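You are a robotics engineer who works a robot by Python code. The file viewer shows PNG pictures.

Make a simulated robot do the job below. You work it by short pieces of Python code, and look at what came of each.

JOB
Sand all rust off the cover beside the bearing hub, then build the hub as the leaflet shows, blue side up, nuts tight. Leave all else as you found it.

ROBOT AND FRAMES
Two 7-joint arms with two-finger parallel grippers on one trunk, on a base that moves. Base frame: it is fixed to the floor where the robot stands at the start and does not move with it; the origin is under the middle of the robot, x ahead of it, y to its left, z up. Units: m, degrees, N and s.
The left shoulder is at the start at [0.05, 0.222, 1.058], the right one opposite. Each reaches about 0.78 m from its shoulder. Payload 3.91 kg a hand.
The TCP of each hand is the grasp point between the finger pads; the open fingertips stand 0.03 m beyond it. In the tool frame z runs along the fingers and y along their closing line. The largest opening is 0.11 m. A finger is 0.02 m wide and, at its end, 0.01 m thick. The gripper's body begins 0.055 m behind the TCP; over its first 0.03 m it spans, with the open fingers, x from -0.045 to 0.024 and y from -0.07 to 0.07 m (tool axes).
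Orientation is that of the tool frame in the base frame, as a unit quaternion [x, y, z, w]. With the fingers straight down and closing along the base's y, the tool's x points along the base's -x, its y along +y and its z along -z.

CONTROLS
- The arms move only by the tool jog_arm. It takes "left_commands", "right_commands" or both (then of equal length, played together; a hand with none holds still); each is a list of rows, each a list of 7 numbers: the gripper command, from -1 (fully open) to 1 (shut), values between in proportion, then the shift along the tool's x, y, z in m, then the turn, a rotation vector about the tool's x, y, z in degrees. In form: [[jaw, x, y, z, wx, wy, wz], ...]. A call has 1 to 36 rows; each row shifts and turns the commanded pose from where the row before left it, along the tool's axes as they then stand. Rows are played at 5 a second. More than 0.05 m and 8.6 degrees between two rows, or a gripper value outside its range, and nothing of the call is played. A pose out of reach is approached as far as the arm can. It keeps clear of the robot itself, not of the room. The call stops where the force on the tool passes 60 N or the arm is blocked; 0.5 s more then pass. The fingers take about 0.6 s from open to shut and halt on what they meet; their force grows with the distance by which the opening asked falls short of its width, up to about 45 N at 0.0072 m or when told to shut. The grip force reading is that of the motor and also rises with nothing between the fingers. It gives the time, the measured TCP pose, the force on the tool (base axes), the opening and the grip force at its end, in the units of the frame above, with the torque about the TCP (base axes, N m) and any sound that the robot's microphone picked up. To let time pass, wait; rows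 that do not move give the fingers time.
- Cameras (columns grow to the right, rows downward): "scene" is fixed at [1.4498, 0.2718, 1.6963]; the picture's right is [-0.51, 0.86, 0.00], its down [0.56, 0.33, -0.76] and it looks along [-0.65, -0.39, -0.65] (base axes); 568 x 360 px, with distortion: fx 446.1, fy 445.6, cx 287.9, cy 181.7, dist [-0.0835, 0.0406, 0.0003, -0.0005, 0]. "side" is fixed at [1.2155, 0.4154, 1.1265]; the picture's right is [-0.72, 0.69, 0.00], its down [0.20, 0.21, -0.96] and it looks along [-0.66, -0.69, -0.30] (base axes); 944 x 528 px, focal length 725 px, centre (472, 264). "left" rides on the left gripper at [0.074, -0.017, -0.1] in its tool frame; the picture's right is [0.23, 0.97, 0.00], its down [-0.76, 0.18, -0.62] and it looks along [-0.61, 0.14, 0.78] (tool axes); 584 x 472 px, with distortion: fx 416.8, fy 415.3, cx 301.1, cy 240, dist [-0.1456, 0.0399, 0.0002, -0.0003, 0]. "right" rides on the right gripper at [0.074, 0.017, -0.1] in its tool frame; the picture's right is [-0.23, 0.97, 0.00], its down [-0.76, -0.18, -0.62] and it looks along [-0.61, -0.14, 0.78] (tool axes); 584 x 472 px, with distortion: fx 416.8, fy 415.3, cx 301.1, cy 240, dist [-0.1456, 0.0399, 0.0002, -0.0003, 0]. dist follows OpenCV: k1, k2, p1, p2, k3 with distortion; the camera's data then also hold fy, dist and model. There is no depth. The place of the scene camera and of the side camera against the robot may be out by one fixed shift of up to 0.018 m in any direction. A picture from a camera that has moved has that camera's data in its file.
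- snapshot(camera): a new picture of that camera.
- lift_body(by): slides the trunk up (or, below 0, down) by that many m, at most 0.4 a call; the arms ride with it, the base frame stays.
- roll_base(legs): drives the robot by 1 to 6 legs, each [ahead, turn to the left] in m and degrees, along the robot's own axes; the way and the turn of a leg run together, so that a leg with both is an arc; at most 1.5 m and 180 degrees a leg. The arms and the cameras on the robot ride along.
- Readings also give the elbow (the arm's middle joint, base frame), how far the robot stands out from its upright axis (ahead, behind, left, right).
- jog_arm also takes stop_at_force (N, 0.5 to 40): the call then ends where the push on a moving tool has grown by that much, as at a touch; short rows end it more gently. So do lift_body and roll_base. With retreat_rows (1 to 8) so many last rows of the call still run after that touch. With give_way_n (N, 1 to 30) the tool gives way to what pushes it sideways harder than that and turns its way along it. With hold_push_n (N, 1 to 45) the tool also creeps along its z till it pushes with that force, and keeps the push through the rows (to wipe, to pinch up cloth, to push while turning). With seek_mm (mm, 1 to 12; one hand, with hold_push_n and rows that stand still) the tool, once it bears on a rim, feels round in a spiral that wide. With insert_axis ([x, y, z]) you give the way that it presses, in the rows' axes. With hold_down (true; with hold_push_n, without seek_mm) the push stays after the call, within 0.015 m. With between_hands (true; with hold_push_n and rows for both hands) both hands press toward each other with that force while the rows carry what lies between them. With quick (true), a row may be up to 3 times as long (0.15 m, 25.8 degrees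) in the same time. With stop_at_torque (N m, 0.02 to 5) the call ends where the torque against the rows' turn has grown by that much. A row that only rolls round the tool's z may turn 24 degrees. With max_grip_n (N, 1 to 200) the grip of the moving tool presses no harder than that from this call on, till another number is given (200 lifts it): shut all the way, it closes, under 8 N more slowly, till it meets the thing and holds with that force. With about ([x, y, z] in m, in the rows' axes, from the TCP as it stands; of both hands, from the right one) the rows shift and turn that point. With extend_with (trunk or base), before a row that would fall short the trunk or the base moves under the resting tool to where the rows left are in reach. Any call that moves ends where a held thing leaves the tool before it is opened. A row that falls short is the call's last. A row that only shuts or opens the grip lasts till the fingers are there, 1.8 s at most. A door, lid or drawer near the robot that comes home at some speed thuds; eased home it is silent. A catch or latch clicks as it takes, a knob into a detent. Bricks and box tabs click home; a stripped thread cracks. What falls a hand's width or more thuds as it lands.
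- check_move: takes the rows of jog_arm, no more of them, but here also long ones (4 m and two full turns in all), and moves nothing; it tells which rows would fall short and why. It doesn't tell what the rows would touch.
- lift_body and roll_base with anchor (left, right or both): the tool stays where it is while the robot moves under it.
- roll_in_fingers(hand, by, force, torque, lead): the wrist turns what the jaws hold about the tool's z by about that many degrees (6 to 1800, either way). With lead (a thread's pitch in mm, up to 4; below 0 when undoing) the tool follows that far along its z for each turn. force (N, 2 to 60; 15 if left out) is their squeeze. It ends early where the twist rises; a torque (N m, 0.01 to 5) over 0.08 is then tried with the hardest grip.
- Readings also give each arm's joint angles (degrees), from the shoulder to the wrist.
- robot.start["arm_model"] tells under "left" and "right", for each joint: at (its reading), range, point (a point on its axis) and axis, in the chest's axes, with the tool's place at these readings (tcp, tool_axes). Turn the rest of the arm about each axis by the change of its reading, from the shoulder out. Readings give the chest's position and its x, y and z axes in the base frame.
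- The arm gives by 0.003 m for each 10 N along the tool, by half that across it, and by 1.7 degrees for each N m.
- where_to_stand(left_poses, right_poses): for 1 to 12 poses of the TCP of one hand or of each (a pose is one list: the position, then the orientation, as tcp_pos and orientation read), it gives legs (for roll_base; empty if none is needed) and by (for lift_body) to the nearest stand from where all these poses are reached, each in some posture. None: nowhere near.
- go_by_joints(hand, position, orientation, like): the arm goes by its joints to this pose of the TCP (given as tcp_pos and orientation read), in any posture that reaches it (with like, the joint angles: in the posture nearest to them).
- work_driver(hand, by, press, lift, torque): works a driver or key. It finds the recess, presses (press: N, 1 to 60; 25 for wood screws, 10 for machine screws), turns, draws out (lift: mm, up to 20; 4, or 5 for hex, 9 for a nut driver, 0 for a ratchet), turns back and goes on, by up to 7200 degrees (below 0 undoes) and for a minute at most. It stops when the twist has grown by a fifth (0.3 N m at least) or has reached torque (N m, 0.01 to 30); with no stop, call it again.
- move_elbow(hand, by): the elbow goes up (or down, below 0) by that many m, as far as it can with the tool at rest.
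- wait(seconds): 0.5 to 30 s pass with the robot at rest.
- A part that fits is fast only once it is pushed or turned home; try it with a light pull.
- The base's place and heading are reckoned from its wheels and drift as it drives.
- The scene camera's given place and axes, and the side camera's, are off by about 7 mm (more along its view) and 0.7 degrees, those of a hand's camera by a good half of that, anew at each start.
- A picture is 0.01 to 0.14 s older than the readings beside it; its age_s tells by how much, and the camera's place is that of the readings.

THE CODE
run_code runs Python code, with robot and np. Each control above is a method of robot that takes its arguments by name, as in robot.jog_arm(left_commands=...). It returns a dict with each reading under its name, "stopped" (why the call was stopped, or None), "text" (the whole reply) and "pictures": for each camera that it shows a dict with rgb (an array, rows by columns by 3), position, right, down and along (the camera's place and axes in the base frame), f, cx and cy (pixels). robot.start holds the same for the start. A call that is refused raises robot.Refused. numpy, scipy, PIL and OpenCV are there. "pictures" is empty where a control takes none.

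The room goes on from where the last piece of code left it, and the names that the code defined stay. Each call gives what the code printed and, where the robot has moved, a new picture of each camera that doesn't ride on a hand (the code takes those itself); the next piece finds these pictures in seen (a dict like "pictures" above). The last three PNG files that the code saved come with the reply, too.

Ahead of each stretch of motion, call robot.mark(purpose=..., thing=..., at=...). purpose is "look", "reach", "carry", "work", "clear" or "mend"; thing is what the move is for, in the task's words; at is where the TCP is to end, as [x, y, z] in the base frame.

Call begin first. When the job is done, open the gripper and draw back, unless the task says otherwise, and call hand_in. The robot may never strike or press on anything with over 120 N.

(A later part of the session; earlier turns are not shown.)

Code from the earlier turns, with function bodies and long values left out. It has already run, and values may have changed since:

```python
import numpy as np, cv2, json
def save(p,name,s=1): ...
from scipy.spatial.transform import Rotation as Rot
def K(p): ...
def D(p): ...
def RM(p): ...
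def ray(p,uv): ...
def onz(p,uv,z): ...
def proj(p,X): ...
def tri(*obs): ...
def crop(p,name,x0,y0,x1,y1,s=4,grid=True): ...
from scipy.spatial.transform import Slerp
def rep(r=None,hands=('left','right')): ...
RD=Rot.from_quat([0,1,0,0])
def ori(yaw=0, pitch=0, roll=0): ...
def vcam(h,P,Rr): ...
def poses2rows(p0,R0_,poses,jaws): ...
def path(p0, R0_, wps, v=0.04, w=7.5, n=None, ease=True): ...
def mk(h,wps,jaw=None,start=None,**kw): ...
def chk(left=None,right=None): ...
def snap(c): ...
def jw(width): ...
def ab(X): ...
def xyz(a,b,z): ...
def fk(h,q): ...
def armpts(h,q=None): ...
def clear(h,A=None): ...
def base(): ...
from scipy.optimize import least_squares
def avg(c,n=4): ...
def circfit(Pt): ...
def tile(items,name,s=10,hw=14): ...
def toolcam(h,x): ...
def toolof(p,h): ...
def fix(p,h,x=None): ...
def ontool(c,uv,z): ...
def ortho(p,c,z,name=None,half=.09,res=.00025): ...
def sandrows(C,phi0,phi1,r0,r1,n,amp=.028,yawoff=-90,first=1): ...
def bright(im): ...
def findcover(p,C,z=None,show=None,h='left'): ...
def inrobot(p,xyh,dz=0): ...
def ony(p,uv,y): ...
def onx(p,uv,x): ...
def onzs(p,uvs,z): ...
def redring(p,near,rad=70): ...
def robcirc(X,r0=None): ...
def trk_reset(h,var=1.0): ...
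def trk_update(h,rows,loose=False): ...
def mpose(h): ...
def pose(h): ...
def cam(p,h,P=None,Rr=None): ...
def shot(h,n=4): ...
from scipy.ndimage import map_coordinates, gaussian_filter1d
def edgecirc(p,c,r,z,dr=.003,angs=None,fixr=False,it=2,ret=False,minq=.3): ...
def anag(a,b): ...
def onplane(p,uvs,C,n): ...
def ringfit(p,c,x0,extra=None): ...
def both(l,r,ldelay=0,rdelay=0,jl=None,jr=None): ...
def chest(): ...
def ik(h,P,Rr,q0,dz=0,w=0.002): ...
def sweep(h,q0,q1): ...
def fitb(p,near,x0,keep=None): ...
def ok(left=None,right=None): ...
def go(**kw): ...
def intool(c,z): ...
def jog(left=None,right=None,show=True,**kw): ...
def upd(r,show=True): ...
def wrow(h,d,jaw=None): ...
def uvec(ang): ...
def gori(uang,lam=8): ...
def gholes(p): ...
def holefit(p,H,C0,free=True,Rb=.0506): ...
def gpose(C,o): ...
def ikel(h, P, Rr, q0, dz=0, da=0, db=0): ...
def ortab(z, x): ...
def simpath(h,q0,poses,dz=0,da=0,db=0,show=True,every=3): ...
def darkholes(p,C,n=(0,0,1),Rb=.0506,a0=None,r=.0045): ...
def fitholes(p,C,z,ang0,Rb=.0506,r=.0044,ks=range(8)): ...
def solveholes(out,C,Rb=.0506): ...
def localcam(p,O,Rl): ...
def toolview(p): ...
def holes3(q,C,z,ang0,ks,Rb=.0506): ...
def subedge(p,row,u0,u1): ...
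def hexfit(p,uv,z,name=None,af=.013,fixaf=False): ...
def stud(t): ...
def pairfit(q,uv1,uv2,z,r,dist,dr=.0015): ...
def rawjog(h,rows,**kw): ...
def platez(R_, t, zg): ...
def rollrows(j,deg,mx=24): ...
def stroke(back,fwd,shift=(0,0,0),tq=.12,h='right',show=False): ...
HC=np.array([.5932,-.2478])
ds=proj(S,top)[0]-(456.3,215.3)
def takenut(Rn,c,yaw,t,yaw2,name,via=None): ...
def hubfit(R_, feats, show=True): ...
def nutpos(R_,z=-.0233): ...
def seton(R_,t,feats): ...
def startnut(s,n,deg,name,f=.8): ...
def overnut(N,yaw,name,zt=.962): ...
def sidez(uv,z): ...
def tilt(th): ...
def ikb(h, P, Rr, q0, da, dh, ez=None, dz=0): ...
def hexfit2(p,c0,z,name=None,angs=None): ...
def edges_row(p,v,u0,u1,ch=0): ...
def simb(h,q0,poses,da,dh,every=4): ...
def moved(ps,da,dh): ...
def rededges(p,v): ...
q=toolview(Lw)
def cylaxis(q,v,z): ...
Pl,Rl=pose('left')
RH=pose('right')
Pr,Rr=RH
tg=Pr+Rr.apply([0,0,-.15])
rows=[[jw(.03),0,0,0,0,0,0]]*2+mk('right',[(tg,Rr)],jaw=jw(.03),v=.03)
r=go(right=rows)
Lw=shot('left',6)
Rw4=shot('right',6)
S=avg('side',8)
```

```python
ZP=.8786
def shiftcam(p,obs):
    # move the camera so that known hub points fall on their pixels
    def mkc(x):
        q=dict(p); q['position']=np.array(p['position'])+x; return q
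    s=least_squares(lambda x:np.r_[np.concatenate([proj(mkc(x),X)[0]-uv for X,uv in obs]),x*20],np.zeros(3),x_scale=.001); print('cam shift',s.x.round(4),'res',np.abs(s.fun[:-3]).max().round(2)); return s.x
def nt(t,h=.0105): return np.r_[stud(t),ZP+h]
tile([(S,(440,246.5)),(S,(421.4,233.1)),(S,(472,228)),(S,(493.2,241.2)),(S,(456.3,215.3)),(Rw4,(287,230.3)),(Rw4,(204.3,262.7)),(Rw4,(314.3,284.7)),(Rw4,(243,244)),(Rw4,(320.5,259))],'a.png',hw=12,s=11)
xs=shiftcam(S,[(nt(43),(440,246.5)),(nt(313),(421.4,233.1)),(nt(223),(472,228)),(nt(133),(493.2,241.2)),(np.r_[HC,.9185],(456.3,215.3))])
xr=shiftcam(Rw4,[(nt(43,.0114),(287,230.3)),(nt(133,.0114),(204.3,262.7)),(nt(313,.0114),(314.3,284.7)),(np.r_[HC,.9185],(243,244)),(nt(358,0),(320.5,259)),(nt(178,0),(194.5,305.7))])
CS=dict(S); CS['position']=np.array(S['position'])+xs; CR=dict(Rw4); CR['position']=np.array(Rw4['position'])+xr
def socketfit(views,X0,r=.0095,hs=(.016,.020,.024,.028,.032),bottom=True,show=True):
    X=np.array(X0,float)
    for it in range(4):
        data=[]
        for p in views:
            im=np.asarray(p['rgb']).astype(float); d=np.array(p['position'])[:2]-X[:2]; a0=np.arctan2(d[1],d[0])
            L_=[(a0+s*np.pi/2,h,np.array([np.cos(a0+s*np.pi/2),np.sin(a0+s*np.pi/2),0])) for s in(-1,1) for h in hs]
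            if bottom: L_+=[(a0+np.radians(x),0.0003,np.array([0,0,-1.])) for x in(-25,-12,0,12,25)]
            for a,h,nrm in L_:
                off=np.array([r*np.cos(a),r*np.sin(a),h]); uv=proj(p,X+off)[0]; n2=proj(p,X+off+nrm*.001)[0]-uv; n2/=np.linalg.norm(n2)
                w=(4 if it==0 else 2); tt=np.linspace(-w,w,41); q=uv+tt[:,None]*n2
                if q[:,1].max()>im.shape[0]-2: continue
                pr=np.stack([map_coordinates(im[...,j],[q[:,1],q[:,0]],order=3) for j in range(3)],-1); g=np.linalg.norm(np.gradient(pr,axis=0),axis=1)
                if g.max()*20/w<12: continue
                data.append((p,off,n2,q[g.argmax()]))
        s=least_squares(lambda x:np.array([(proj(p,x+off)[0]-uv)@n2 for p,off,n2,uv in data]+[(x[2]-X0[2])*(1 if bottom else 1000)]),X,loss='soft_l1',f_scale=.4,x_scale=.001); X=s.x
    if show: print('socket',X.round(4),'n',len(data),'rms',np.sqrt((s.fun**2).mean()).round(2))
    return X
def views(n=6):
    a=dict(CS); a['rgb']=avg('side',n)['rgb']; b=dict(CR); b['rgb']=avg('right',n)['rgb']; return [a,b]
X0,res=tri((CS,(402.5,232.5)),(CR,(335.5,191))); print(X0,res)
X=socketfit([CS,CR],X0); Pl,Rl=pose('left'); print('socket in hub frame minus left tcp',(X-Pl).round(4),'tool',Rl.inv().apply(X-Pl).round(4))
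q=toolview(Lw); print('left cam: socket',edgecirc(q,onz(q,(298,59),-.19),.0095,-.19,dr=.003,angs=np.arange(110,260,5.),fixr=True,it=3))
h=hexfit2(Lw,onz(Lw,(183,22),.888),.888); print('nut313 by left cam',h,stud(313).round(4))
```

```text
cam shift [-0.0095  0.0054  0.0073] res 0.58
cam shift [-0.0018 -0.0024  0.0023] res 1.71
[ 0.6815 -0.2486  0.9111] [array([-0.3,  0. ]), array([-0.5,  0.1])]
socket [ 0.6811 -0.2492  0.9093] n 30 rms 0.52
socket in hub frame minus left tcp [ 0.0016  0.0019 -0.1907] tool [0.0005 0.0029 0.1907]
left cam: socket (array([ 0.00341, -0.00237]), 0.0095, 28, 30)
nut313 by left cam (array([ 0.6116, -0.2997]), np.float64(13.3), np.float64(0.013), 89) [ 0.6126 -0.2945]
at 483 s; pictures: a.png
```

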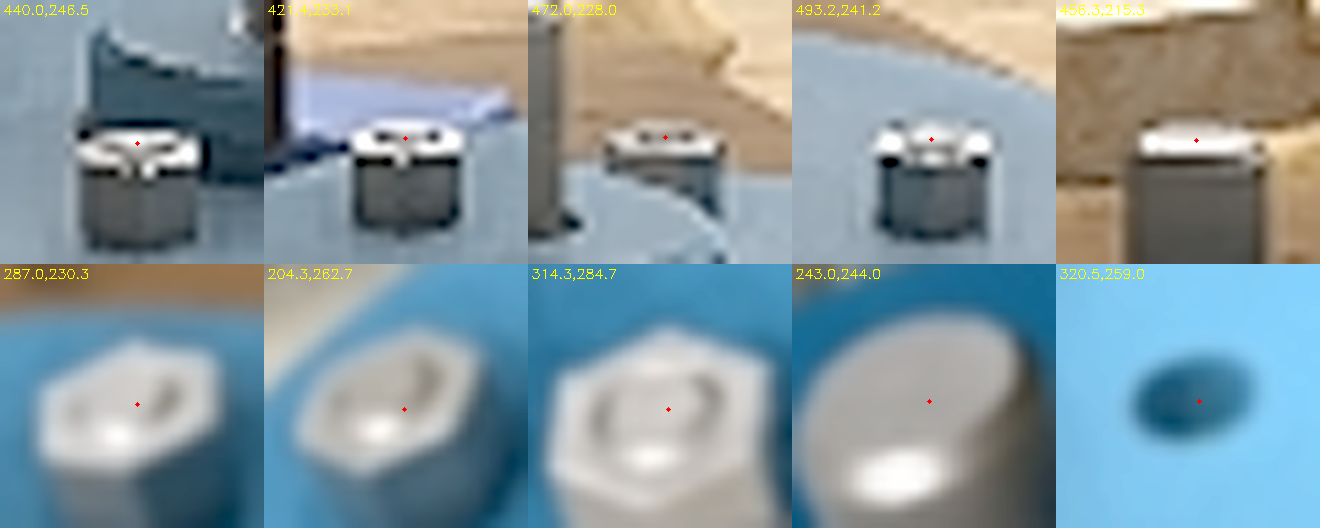

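```python
xs=shiftcam(S,[(nt(43,.0095),(440.3,247.1)),(nt(313,.0095),(421.6,233.5)),(nt(223,.0095),(472,228.4)),(nt(133,.0095),(493.4,241.7)),(np.r_[HC,.9185],(456.4,215.5))])
xr=shiftcam(Rw4,[(nt(43,.0095),(286.3,230.6)),(nt(133,.0095),(203.2,262)),(nt(313,.0095),(313.6,285.3)),(np.r_[HC,.9185],(242.6,242.8)),(nt(358,0),(319.9,258.6)),(nt(178,0),(193.9,305.3))])
CS['position']=np.array(S['position'])+xs; CR['position']=np.array(Rw4['position'])+xr
X=socketfit([CS,CR],X0); Pl,Rl=pose('left'); OFF=X-Pl; print(OFF.round(4))
tg=np.r_[stud(43),.8945]-OFF; O=ori(19.5)
robot.mark(purpose='carry',thing='socket wrench (onto a nut)',at=[float(v) for v in tg-[0,0,.015]])
r=go(left=mk('left',[(tg+[0,0,.012],Slerp([0,1],Rot.concatenate([Rl,O]))(.8)),(tg,O)],v=.012,w=8)); print(clear('left'))
V=views(); X=socketfit(V,pose('left')[0]+OFF); print('socket - nut',(X[:2]-stud(43)).round(4),'OFF',(X-pose('left')[0]).round(4))
crop(V[0],'a.png',410,210,470,270,12); crop(V[1],'c.png',250,180,330,260,10); Lw=shot('left',6); crop(bright(Lw['rgb']),'b.png',150,0,400,150,4)
```

```text
cam shift [-0.0076  0.0071  0.0077] res 0.74
cam shift [-0.0014 -0.0025  0.0008] res 1.27
socket [ 0.6806 -0.2504  0.9087] n 30 rms 0.5
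[ 0.0012  0.0007 -0.1913]
t 485.9 stopped: None
  left [0.6371, -0.2269, 1.0876] [-0.17, 0.986, 0.002, 0.001] F [0.9, 0.1, 0.3] T [0.0, -0.02, 0.0] w 0.0172 g 44.7 J [125.8, -2.5, -109.6, 77.7, -50.0, 80.8, -60.3] elb [0.6736, 0.0562, 1.3124]
  extra {"left joints allow a turn about the tool's z of": [120.0, -200.0], 'stops so far': 1}
  trk left [ 0.6383 -0.2285  1.0862] [-19.52  -0.04  -0.05]
[0.198, 0.23, 0.109]
socket [ 0.6422 -0.2241  0.8941] n 30 rms 0.48
socket - nut [0.0023 0.0043] OFF [ 0.0039  0.0044 -0.1921]
at 486 s; pictures: scene, side, a.png, c.png, b.png
```

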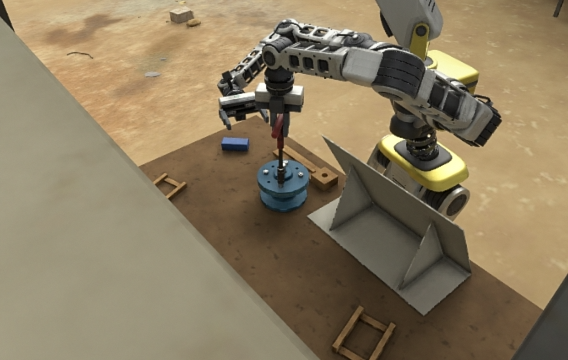

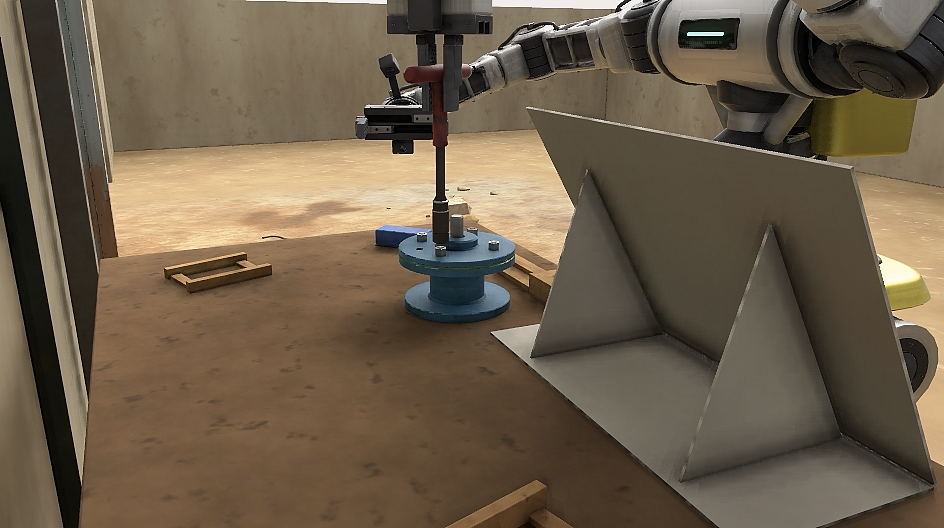

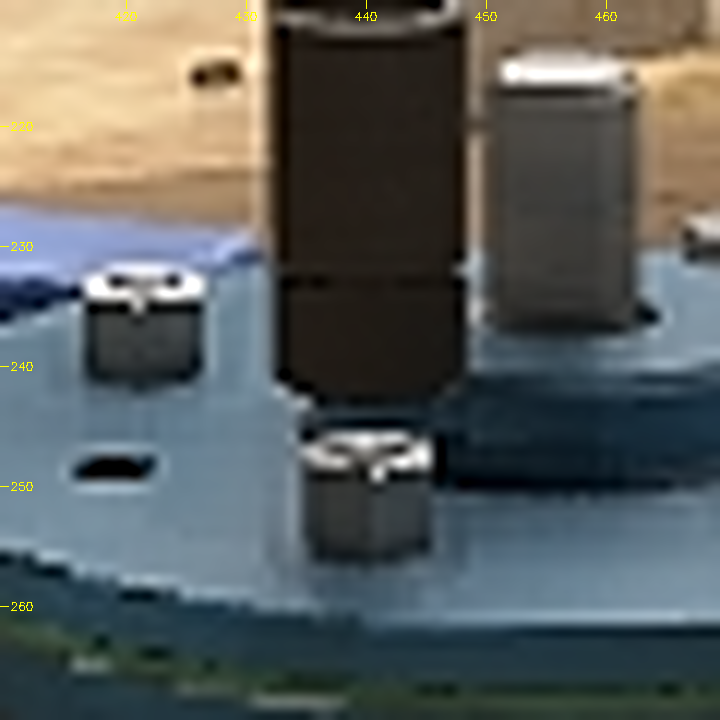

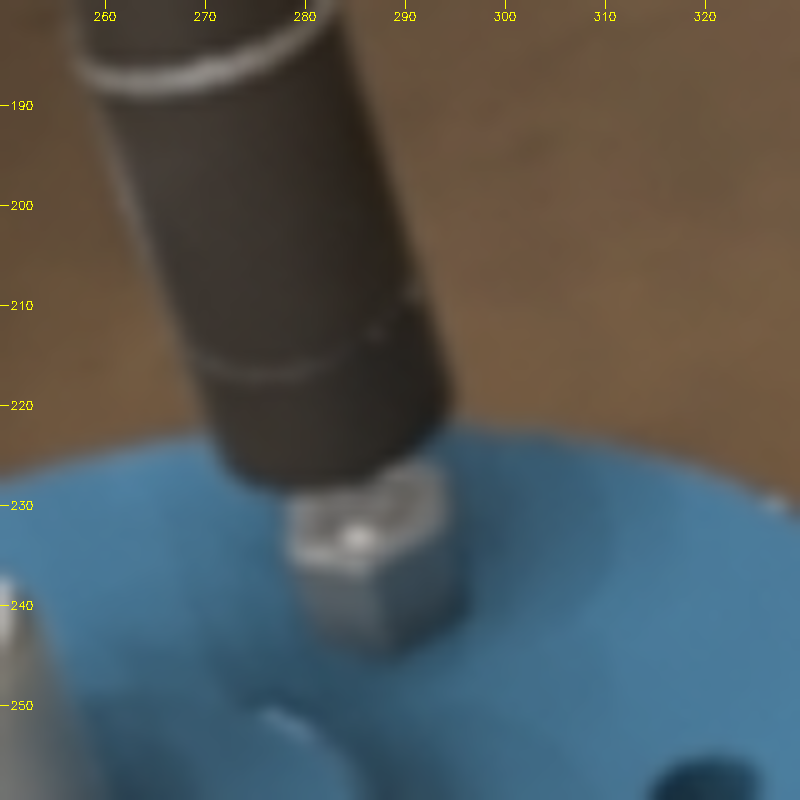

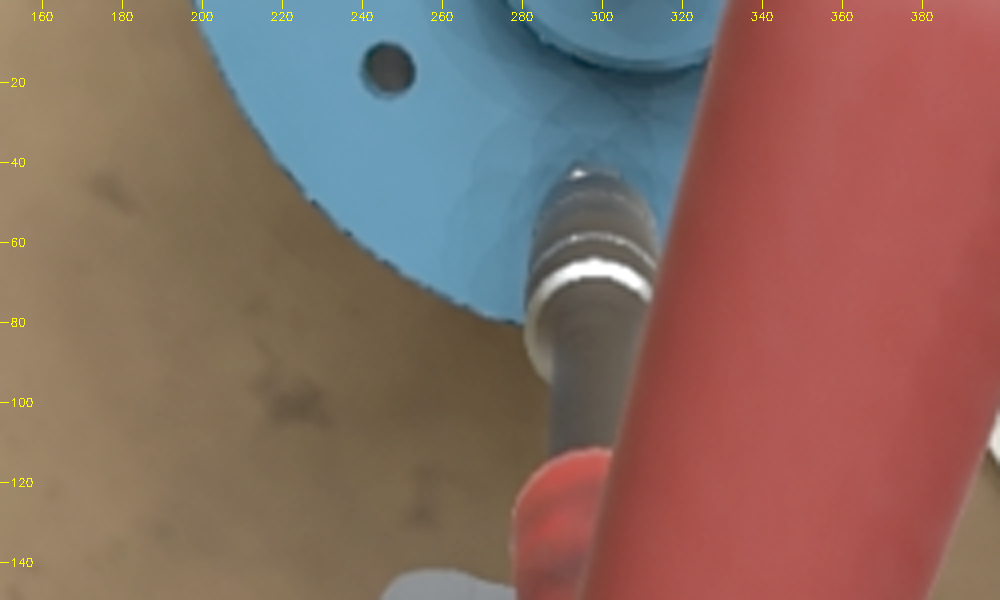

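```python
q=toolview(Lw); Rw=Lw['R']*RD.inv(); zp=-.1915-(X[2]-ZP)
sk=edgecirc(q,[.0034,-.0024],.0095,-.19,dr=.0015,angs=np.r_[110:150:4,200:260:4],fixr=True,it=3); print('socket',sk)
print('shoulder ring',edgecirc(q,onz(q,(298,82),-.139),.0088,-.139,dr=.0015,angs=np.arange(120,290,4.),it=3))
hl=edgecirc(q,onz(q,(246.5,17),zp),.00455,zp,dr=.0015,it=3); print('hole',hl)
a=np.radians(358-20.4-19.5-1.2); c0=hl[0]-.0506*np.array([np.cos(a),np.sin(a)])
rm=edgecirc(q,c0,.075,zp,dr=.002,angs=np.arange(-70,-5,2.),fixr=True,it=3); print('centre by hole',c0.round(4),'by rim',rm)
a=np.radians(43-20.4-19.5-1.2); nutv=c0+.0506*np.array([np.cos(a),np.sin(a)]); print('nut',nutv.round(4),'socket-nut world',Rw.apply([*(sk[0]-nutv),0]).round(4))
```

```text
socket (array([ 0.00321, -0.00143]), 0.0095, 18, 25)
shoulder ring (array([ 0.00282, -0.00237]), 0.0086, 28, 43)
hole (array([-0.01089, -0.04021]), 0.00458, 114, 120)
centre by hole [-0.0478 -0.0056] by rim (array([-0.04836, -0.00545]), 0.075, 27, 29)
nut [ 0.0027 -0.004 ] socket-nut world [-0.0004  0.0025  0.    ]
at 486 s; pictures: none, as the robot has not moved
```

```python
SK=np.array([-.003,-.0021,.1915])          # socket end in the left tool frame
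zW=SK-np.array([0,0,-.01]); zW/=np.linalg.norm(zW)
ax=np.cross([0,0,1],zW); RTW=Rot.from_rotvec(ax/np.linalg.norm(ax)*np.arccos(zW[2]))
def wpose(Xs,yaw):
    O=ori(yaw)*RTW.inv(); return (np.array(Xs)-O.apply(SK),O)
def sockpos(): P,Rr=pose('left'); return P+Rr.apply(SK)
s0=sockpos(); tgt=s0+[-.0009,-.0016,-.003]
r=jog(left=mk('left',[wpose(tgt,19.5)],v=.003,w=.7))
V=views(); X=socketfit(V,np.r_[stud(43),.892]); print('socket - nut',(X[:2]-stud(43)).round(4))
crop(V[0],'a.png',420,220,460,265,14); crop(V[1],'c.png',260,200,315,255,12); Lw=shot('left',6); crop(bright(Lw['rgb']),'b.png',230,0,340,100,7)
```

```text
t 486.6 stopped: None
  left [0.6415, -0.2303, 1.0818] [-0.169, 0.986, 0.004, -0.005] F [0.6, 0.4, 0.2] T [0.03, -0.02, -0.02] w 0.0172 g 45.1 J [125.8, -2.9, -110.9, 76.8, -48.7, 80.2, -61.6] elb [0.6699, 0.0565, 1.3125]
  extra {"left joints allow a turn about the tool's z of": [120.0, -200.0], 'stops so far': 1}
  trk left [ 0.641  -0.2307  1.0829] [-19.49   0.78  -0.59]
socket [ 0.6409 -0.2276  0.8929] n 30 rms 0.42
socket - nut [0.001  0.0008]
at 487 s; pictures: scene, side, a.png, c.png, b.png
```

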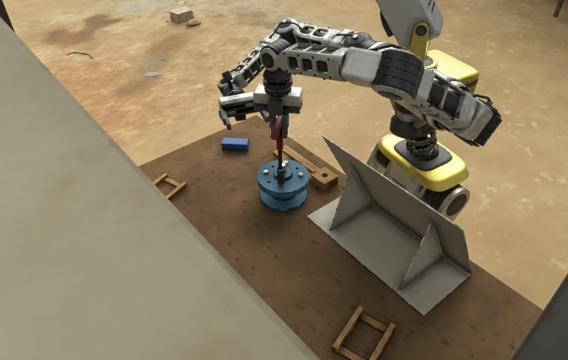

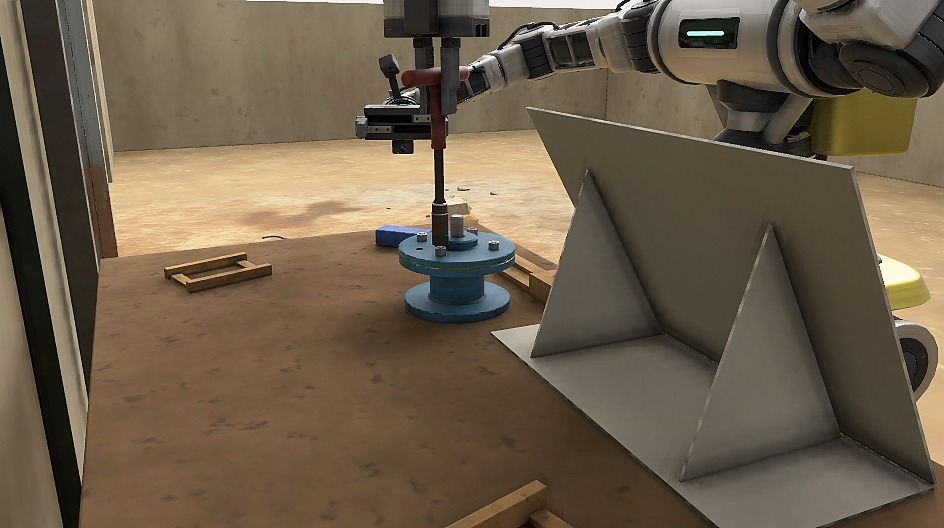

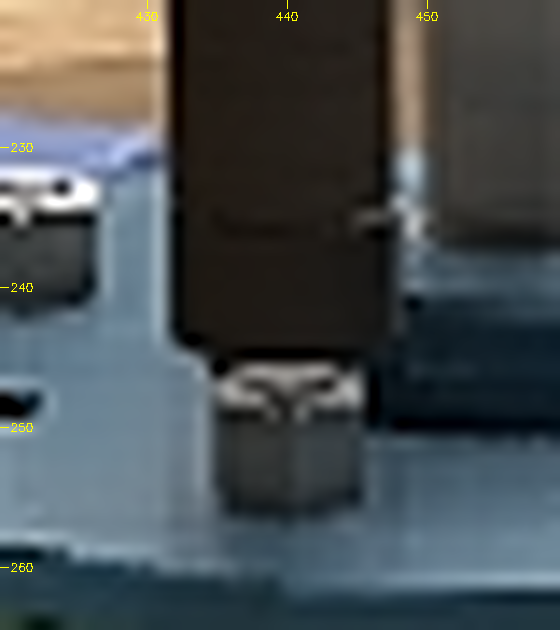

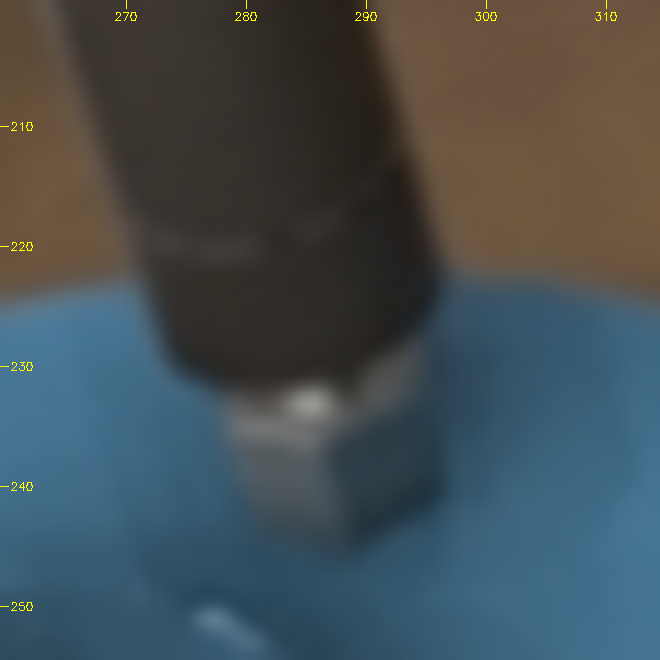

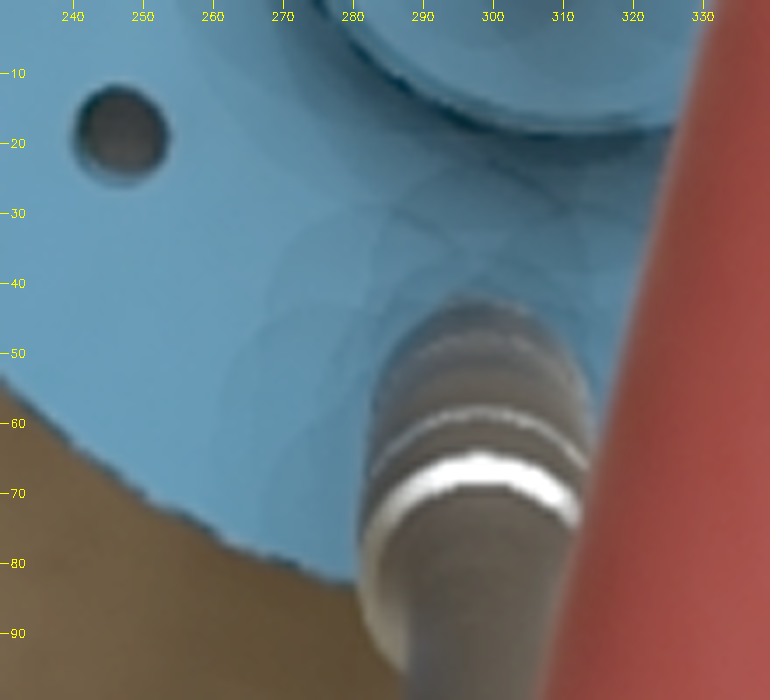

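```python
z0=pose('left')[0][2]
r=jog(left=[wrow('left',[-.0006,-.0001,-.001])]+[wrow('left',[0,0,-.0015])]*12,stop_at_force=5)
print('sank',z0-pose('left')[0][2])
V=views(); crop(V[0],'a.png',420,220,460,265,14); crop(V[1],'c.png',260,200,315,255,12)
```

```text
t 488.6 stopped: stopped in row 8 (left hand): the force on the tool changed by as much as was asked; the commanded pose now lies on the row's line, as far along as the tool got
  left [0.6394, -0.2304, 1.0785] [-0.17, 0.985, 0.005, -0.007] F [-0.2, -0.2, 0.3] T [-0.01, -0.02, 0.03] w 0.0172 g 44.9 J [125.2, -3.0, -110.9, 77.1, -49.1, 79.7, -61.3] elb [0.6725, 0.0515, 1.3076]
  extra {"left joints allow a turn about the tool's z of": [120.0, -190.0], 'stops so far': 1, 'stopped in row 8 (left hand)': "the force on the tool changed by as much as was asked; the commanded pose now lies on the row's line, as far along as the tool got"}
  trk left [ 0.6395 -0.2307  1.0785] [-19.51   0.76  -0.61]
sank 0.004446872323410789
at 489 s; pictures: scene, side, a.png, c.png
```

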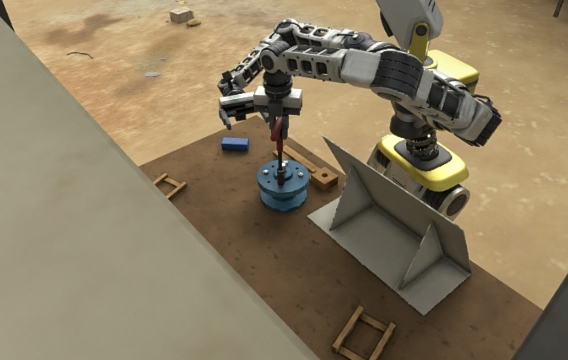

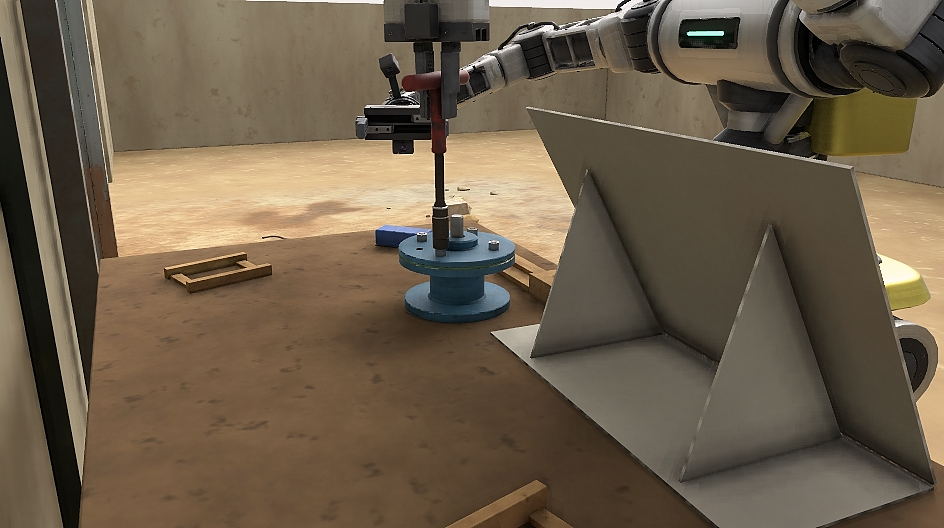

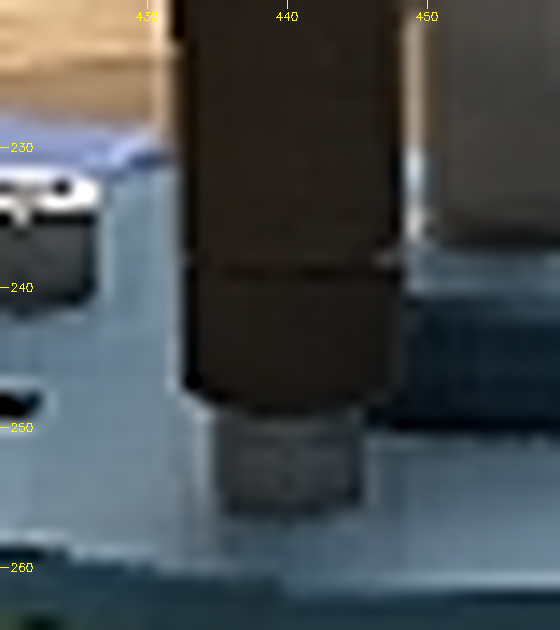

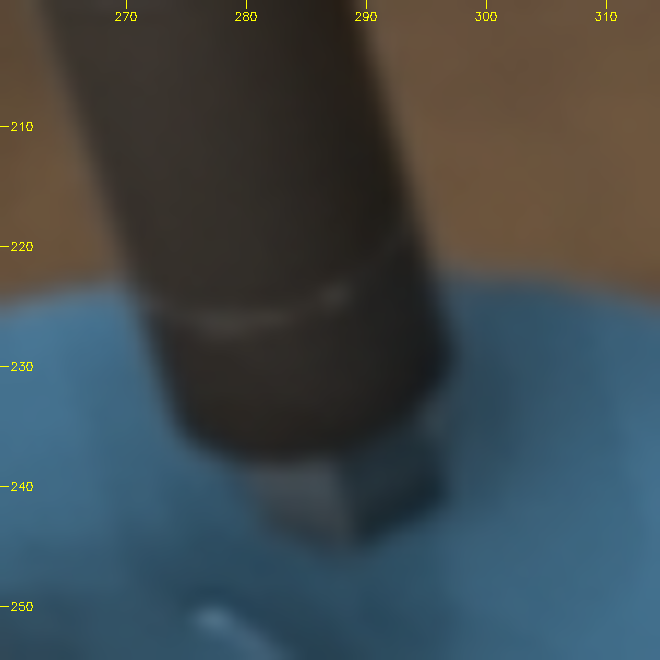

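```python
robot.mark(purpose='work',thing='nut (tighten with the socket wrench)',at=[float(v) for v in pose('left')[0]-[0,0,.009]])
def wrows(deg,step):
    n=int(np.ceil(abs(deg)/step)); return [[1,0,0,0,*map(float,zW*deg/n)]]*n
def lyaw(): return round(np.degrees(np.arctan2(*(mpose('left')[1]*RTW*RD.inv()).apply([1,0,0])[1::-1])),1)
def ljog(rows,**kw):
    r=robot.jog_arm(left_commands=rows,**kw); upd(r,False); trk_reset('left')
    print('t',r['time'],'stop',r['stopped'],'| z',r['left_tcp_pos'][2],'yaw',lyaw(),'w',r['left_gripper_width'],'F',r['left_contact_force'],'T',r['left_ft_torque'],'J7',r['left_joint angles'][6])
    for l in r['text'].split('\n'):
        if any(w in l for w in('sound','click','thud','crack','heard')): print('  !!',l)
    return r
r=ljog([[1,0,0,0,0,0,0]]*2+wrows(40,3),hold_push_n=7,stop_at_torque=.25)
V=views(); crop(V[0],'a.png',420,220,460,265,14); crop(V[1],'c.png',260,200,315,255,12)
```

```text
t 492.2 stop None | z 1.0784 yaw -20.5 w 0.0172 F [0.6, 0.2, 7.6] T [-0.09, -0.07, 0.01] J7 -97.7
at 492 s; pictures: scene, side, a.png, c.png
```

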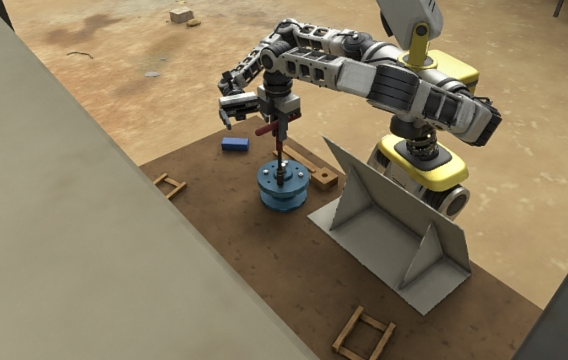

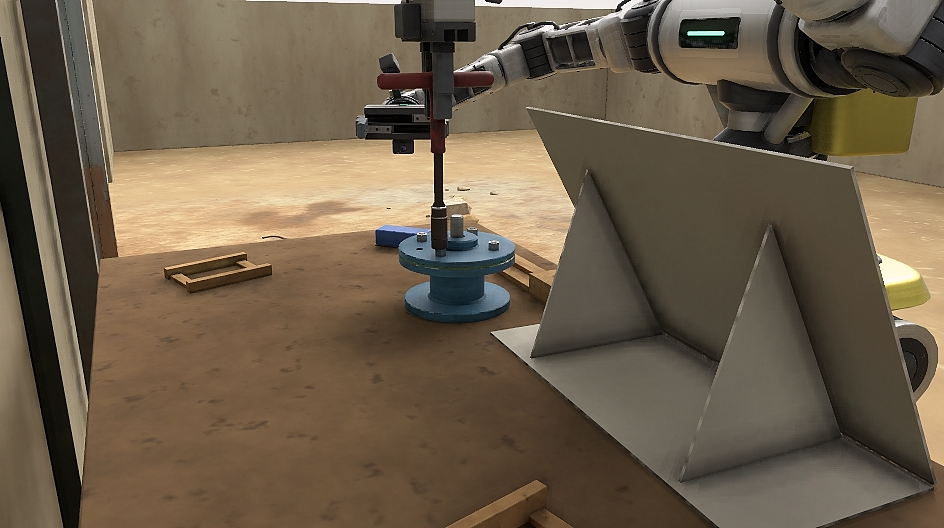

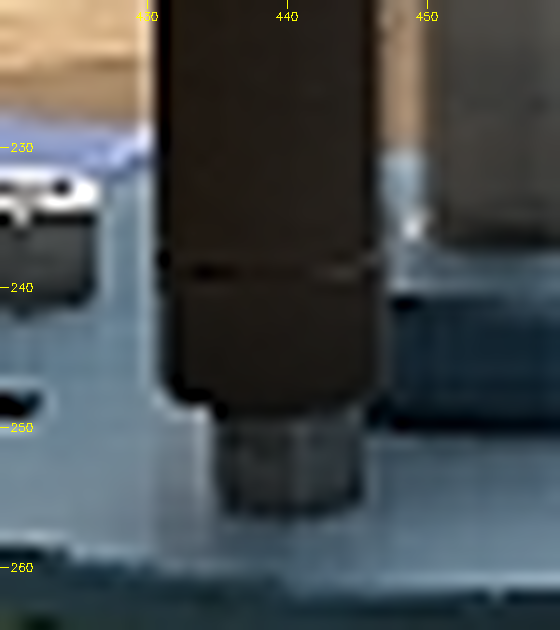

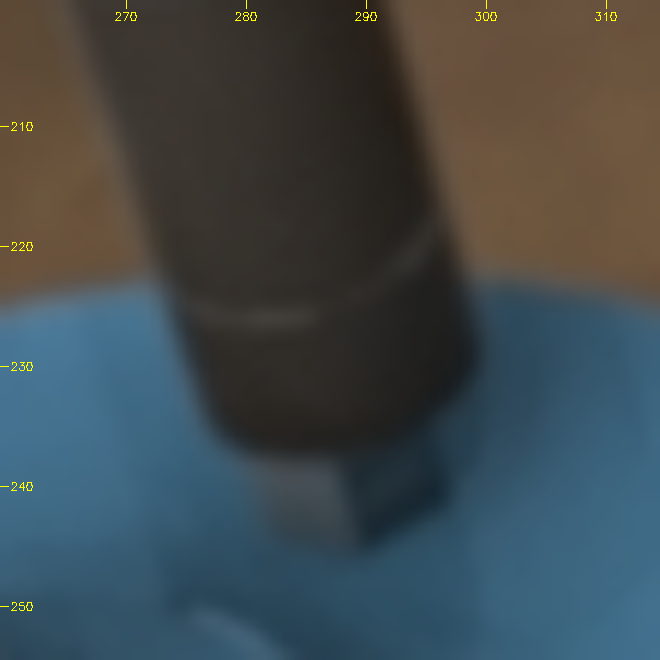

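```python
X=socketfit(V,np.r_[stud(43),.888]); print('loaded: socket - nut',(X[:2]-stud(43)).round(4))
robot.mark(purpose='mend',thing='socket wrench (centre it on the nut again)',at=[float(v) for v in pose('left')[0]])
up_=pose('left')[1].inv().apply([0,0,.0045])
rows=[[1,*map(float,up_),0,0,0]]+wrows(-40,8)
r=ljog(rows)
V=views(10); X=socketfit(V,np.r_[stud(43),.890]); print('socket - nut',(X[:2]-stud(43)).round(4))
crop(V[0],'a.png',420,220,460,265,14); crop(V[1],'c.png',260,200,315,255,12); Lw=shot('left',8); crop(bright(Lw['rgb']),'b.png',230,0,340,100,7)
def leftrel(Lw,t,th,hgt):
    # socket minus nut from the left camera, by the spare hole at table angle th
    q=toolview(Lw); Rw=Lw['R']*RD.inv(); yw=np.degrees(np.arctan2(*Rw.apply([1,0,0])[1::-1])); skv=np.array([-SK[0],SK[1],-SK[2]])
    d=Rw.inv().apply(np.r_[stud(th)-stud(t),0]); g=skv+d+[0,0,-hgt]
    hl=edgecirc(q,g,.00455,g[2],dr=.003,it=3); nutv=hl[0]-d[:2]
    sk=edgecirc(q,skv,.0096,skv[2]+.001,dr=.0012,angs=np.arange(120,250,3.),fixr=True,it=3)
    print('hole',hl,'socket',sk,'nut',nutv.round(4),'socket-nut world',Rw.apply([*(sk[0]-nutv),0]).round(4)[:2])
leftrel(Lw,43,358,X[2]-ZP)
```

```text
socket [ 0.6413 -0.2291  0.8878] n 29 rms 0.53
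loaded: socket - nut [ 0.0014 -0.0008]
t 493.8 stop None | z 1.0785 yaw 19.6 w 0.0172 F [0.1, 1.0, 0.7] T [-0.02, 0.05, 0.03] J7 -60.6
socket [ 0.6382 -0.2285  0.8884] n 30 rms 0.43
socket - nut [-0.0017 -0.0001]
hole (array([-0.00717, -0.03977]), 0.00461, 105, 120) socket (array([ 0.00345, -0.00152]), 0.0096, 38, 44) nut [ 0.0057 -0.0033] socket-nut world [-0.0027  0.0009]
at 494 s; pictures: scene, side, a.png, c.png, b.png
```

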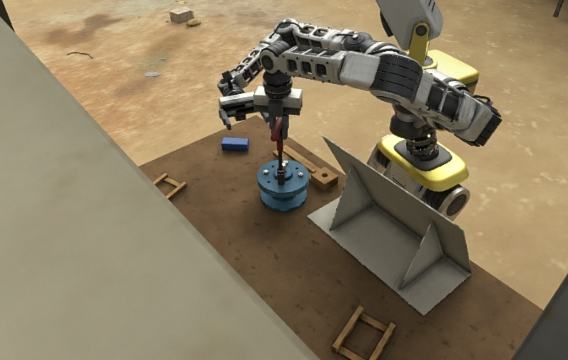

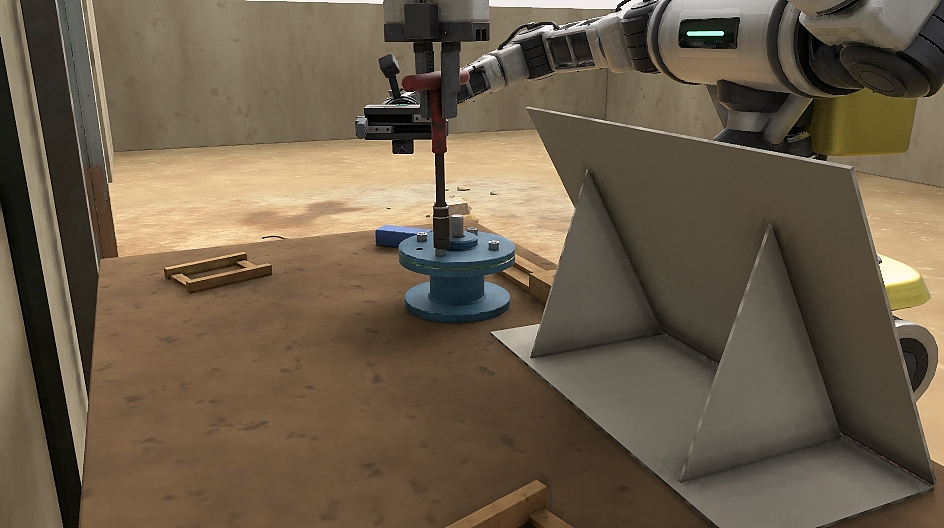

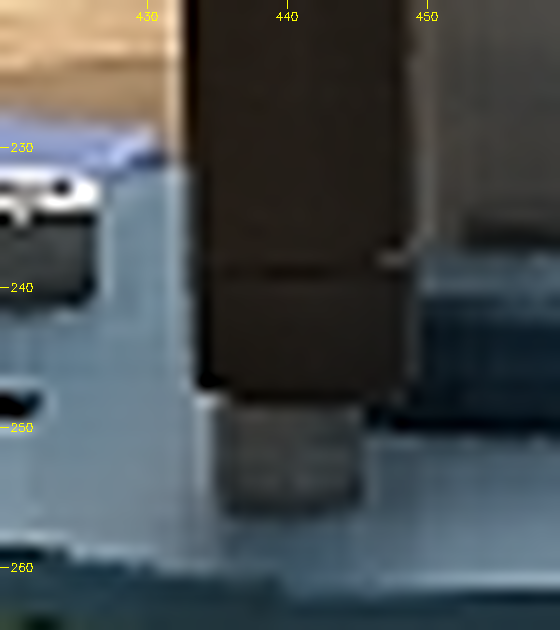

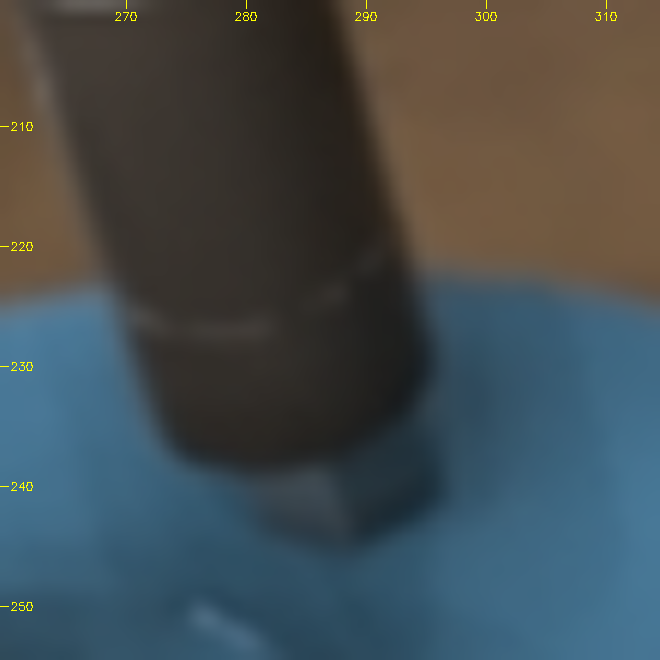

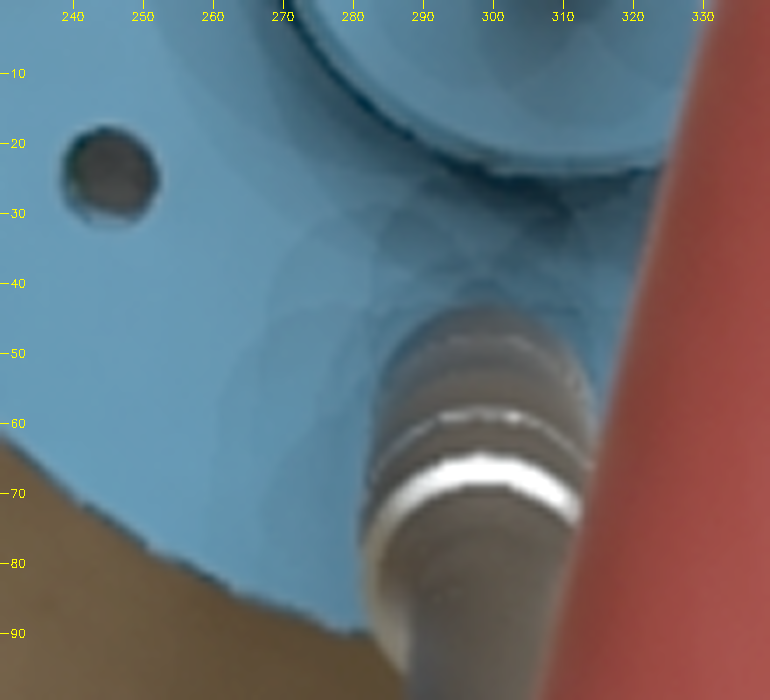

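```python
r=jog(left=[wrow('left',[0,0,.003]),wrow('left',[.0016,.0001,.003])])
V=views(8); X=socketfit(V,np.r_[stud(43),.894]); print('socket - nut',(X[:2]-stud(43)).round(4))
def wd(**kw):
    r=robot.work_driver(hand='left',**kw); upd(r,False); trk_reset('left')
    print('\n'.join(l for l in r['text'].split('\n') if not l.startswith(('right','chest','trunk','robot','stands','left_elbow')))); print('yaw',lyaw(),clear('left')); return r
if np.linalg.norm(X[:2]-stud(43))<.0016:
    robot.mark(purpose='work',thing='nut (tighten with the socket wrench)',at=[float(v) for v in pose('left')[0]-[0,0,.014]])
    r=wd(by=240,press=10,lift=9,torque=1.0)
    V=views(); crop(V[0],'a.png',395,200,525,280,8); crop(V[1],'c.png',180,190,360,320,6)
```

```text
t 494.5 stopped: None
  left [0.6405, -0.232, 1.0841] [-0.169, 0.986, 0.004, -0.01] F [-0.2, 0.0, -0.1] T [0.02, -0.03, -0.06] w 0.0172 g 44.9 J [124.4, -2.5, -109.2, 76.1, -50.1, 81.5, -61.3] elb [0.679, 0.0527, 1.3045]
  extra {"left joints allow a turn about the tool's z of": [120.0, -210.0], 'stops so far': 1}
  trk left [ 0.6406 -0.2311  1.0843] [-19.52   1.04  -0.7 ]
socket [ 0.6419 -0.2258  0.8912] n 30 rms 0.7
socket - nut [0.002  0.0026]
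at 495 s; pictures: scene, side
```

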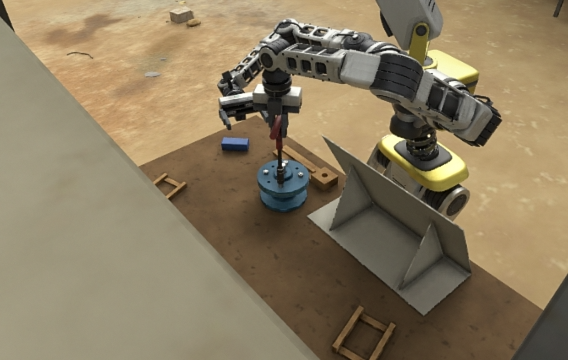

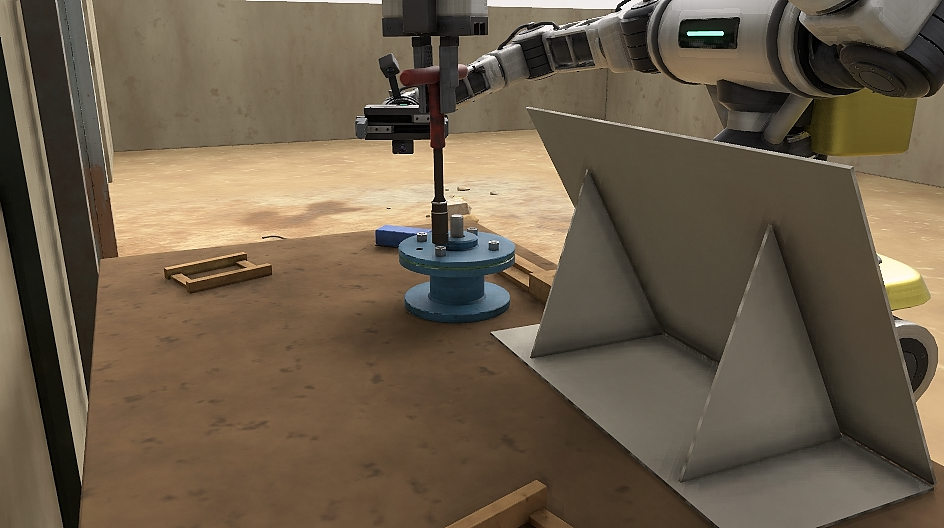

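```python
crop(V[0],'a.png',420,220,460,265,14); crop(V[1],'c.png',260,200,315,255,12); Lw=shot('left',8); crop(bright(Lw['rgb']),'b.png',230,0,340,100,7)
for z in(.892,.894,.896): X=socketfit(V,np.r_[stud(43),z]); print((X[:2]-stud(43)).round(4))
leftrel(Lw,43,358,.0153)
```

```text
socket [ 0.6419 -0.2258  0.8913] n 30 rms 0.7
[0.002  0.0026]
socket [ 0.6419 -0.2258  0.8912] n 30 rms 0.7
[0.002  0.0026]
socket [ 0.6413 -0.2269  0.8922] n 30 rms 0.63
[0.0014 0.0015]
hole (array([-0.00859, -0.03877]), 0.00461, 118, 120) socket (array([ 0.00357, -0.00165]), 0.0096, 37, 44) nut [ 0.0043 -0.0022] socket-nut world [-0.0009  0.0003]
at 495 s; pictures: a.png, c.png, b.png
```

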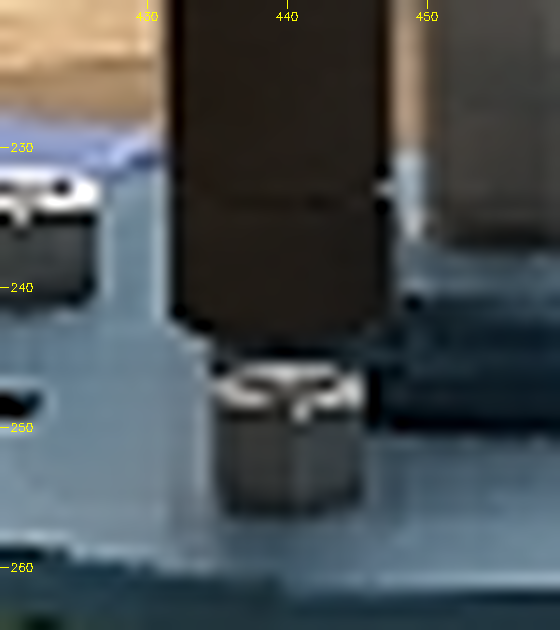

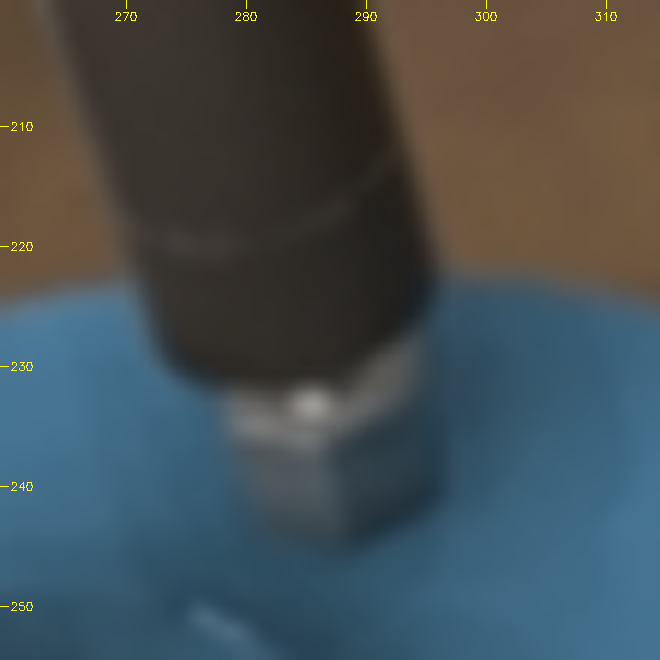

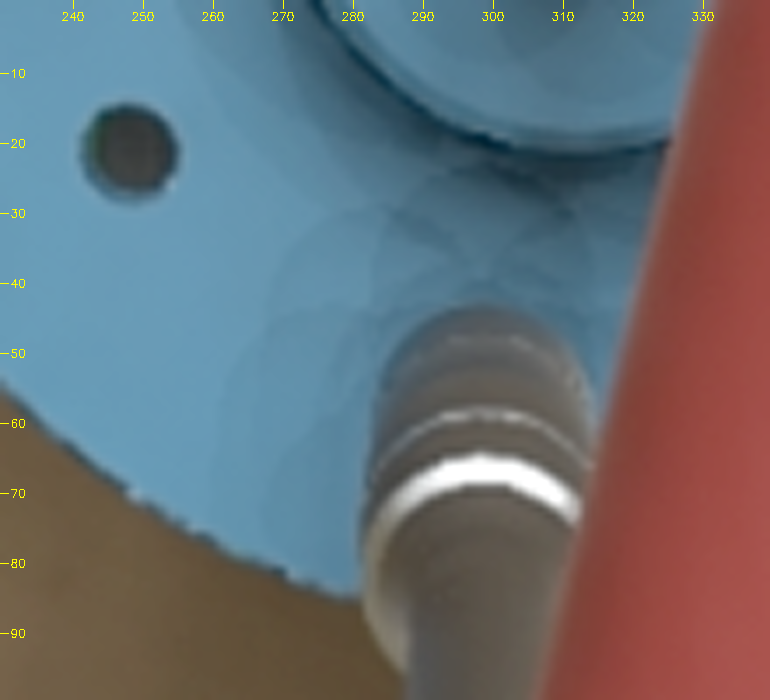

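```python
robot.mark(purpose='work',thing='nut (tighten with the socket wrench)',at=[float(v) for v in pose('left')[0]-[0,0,.014]])
r=wd(by=240,press=10,lift=9,torque=1.0)
V=views(); crop(V[0],'a.png',395,200,525,280,8); crop(V[1],'c.png',180,190,360,320,6)
```

```text
STOP: the bit has found no recess
time: 557.3
left_tcp_pos: [0.6523, -0.2349, 1.0695]
left_orientation: [0.939, -0.342, 0.014, 0.022]
left_contact_force: [0.4, 0.1, -2.1]
left_mean force: [-0.03, 0.2, 1.77]
left_ft_torque: [-0.01, 0.01, 0.02]
left_gripper_width: 0.0172
left_grasp_force: 45.2
left_joint angles: [121.9, -0.4, -108.7, 79.1, -55.6, 77.4, 61.2]
stops so far: 1
turned: 0.0
stopped: the bit has found no recess
yaw 140.0 [0.189, 0.217, 0.119]
at 557 s; pictures: scene, side, a.png, c.png
```

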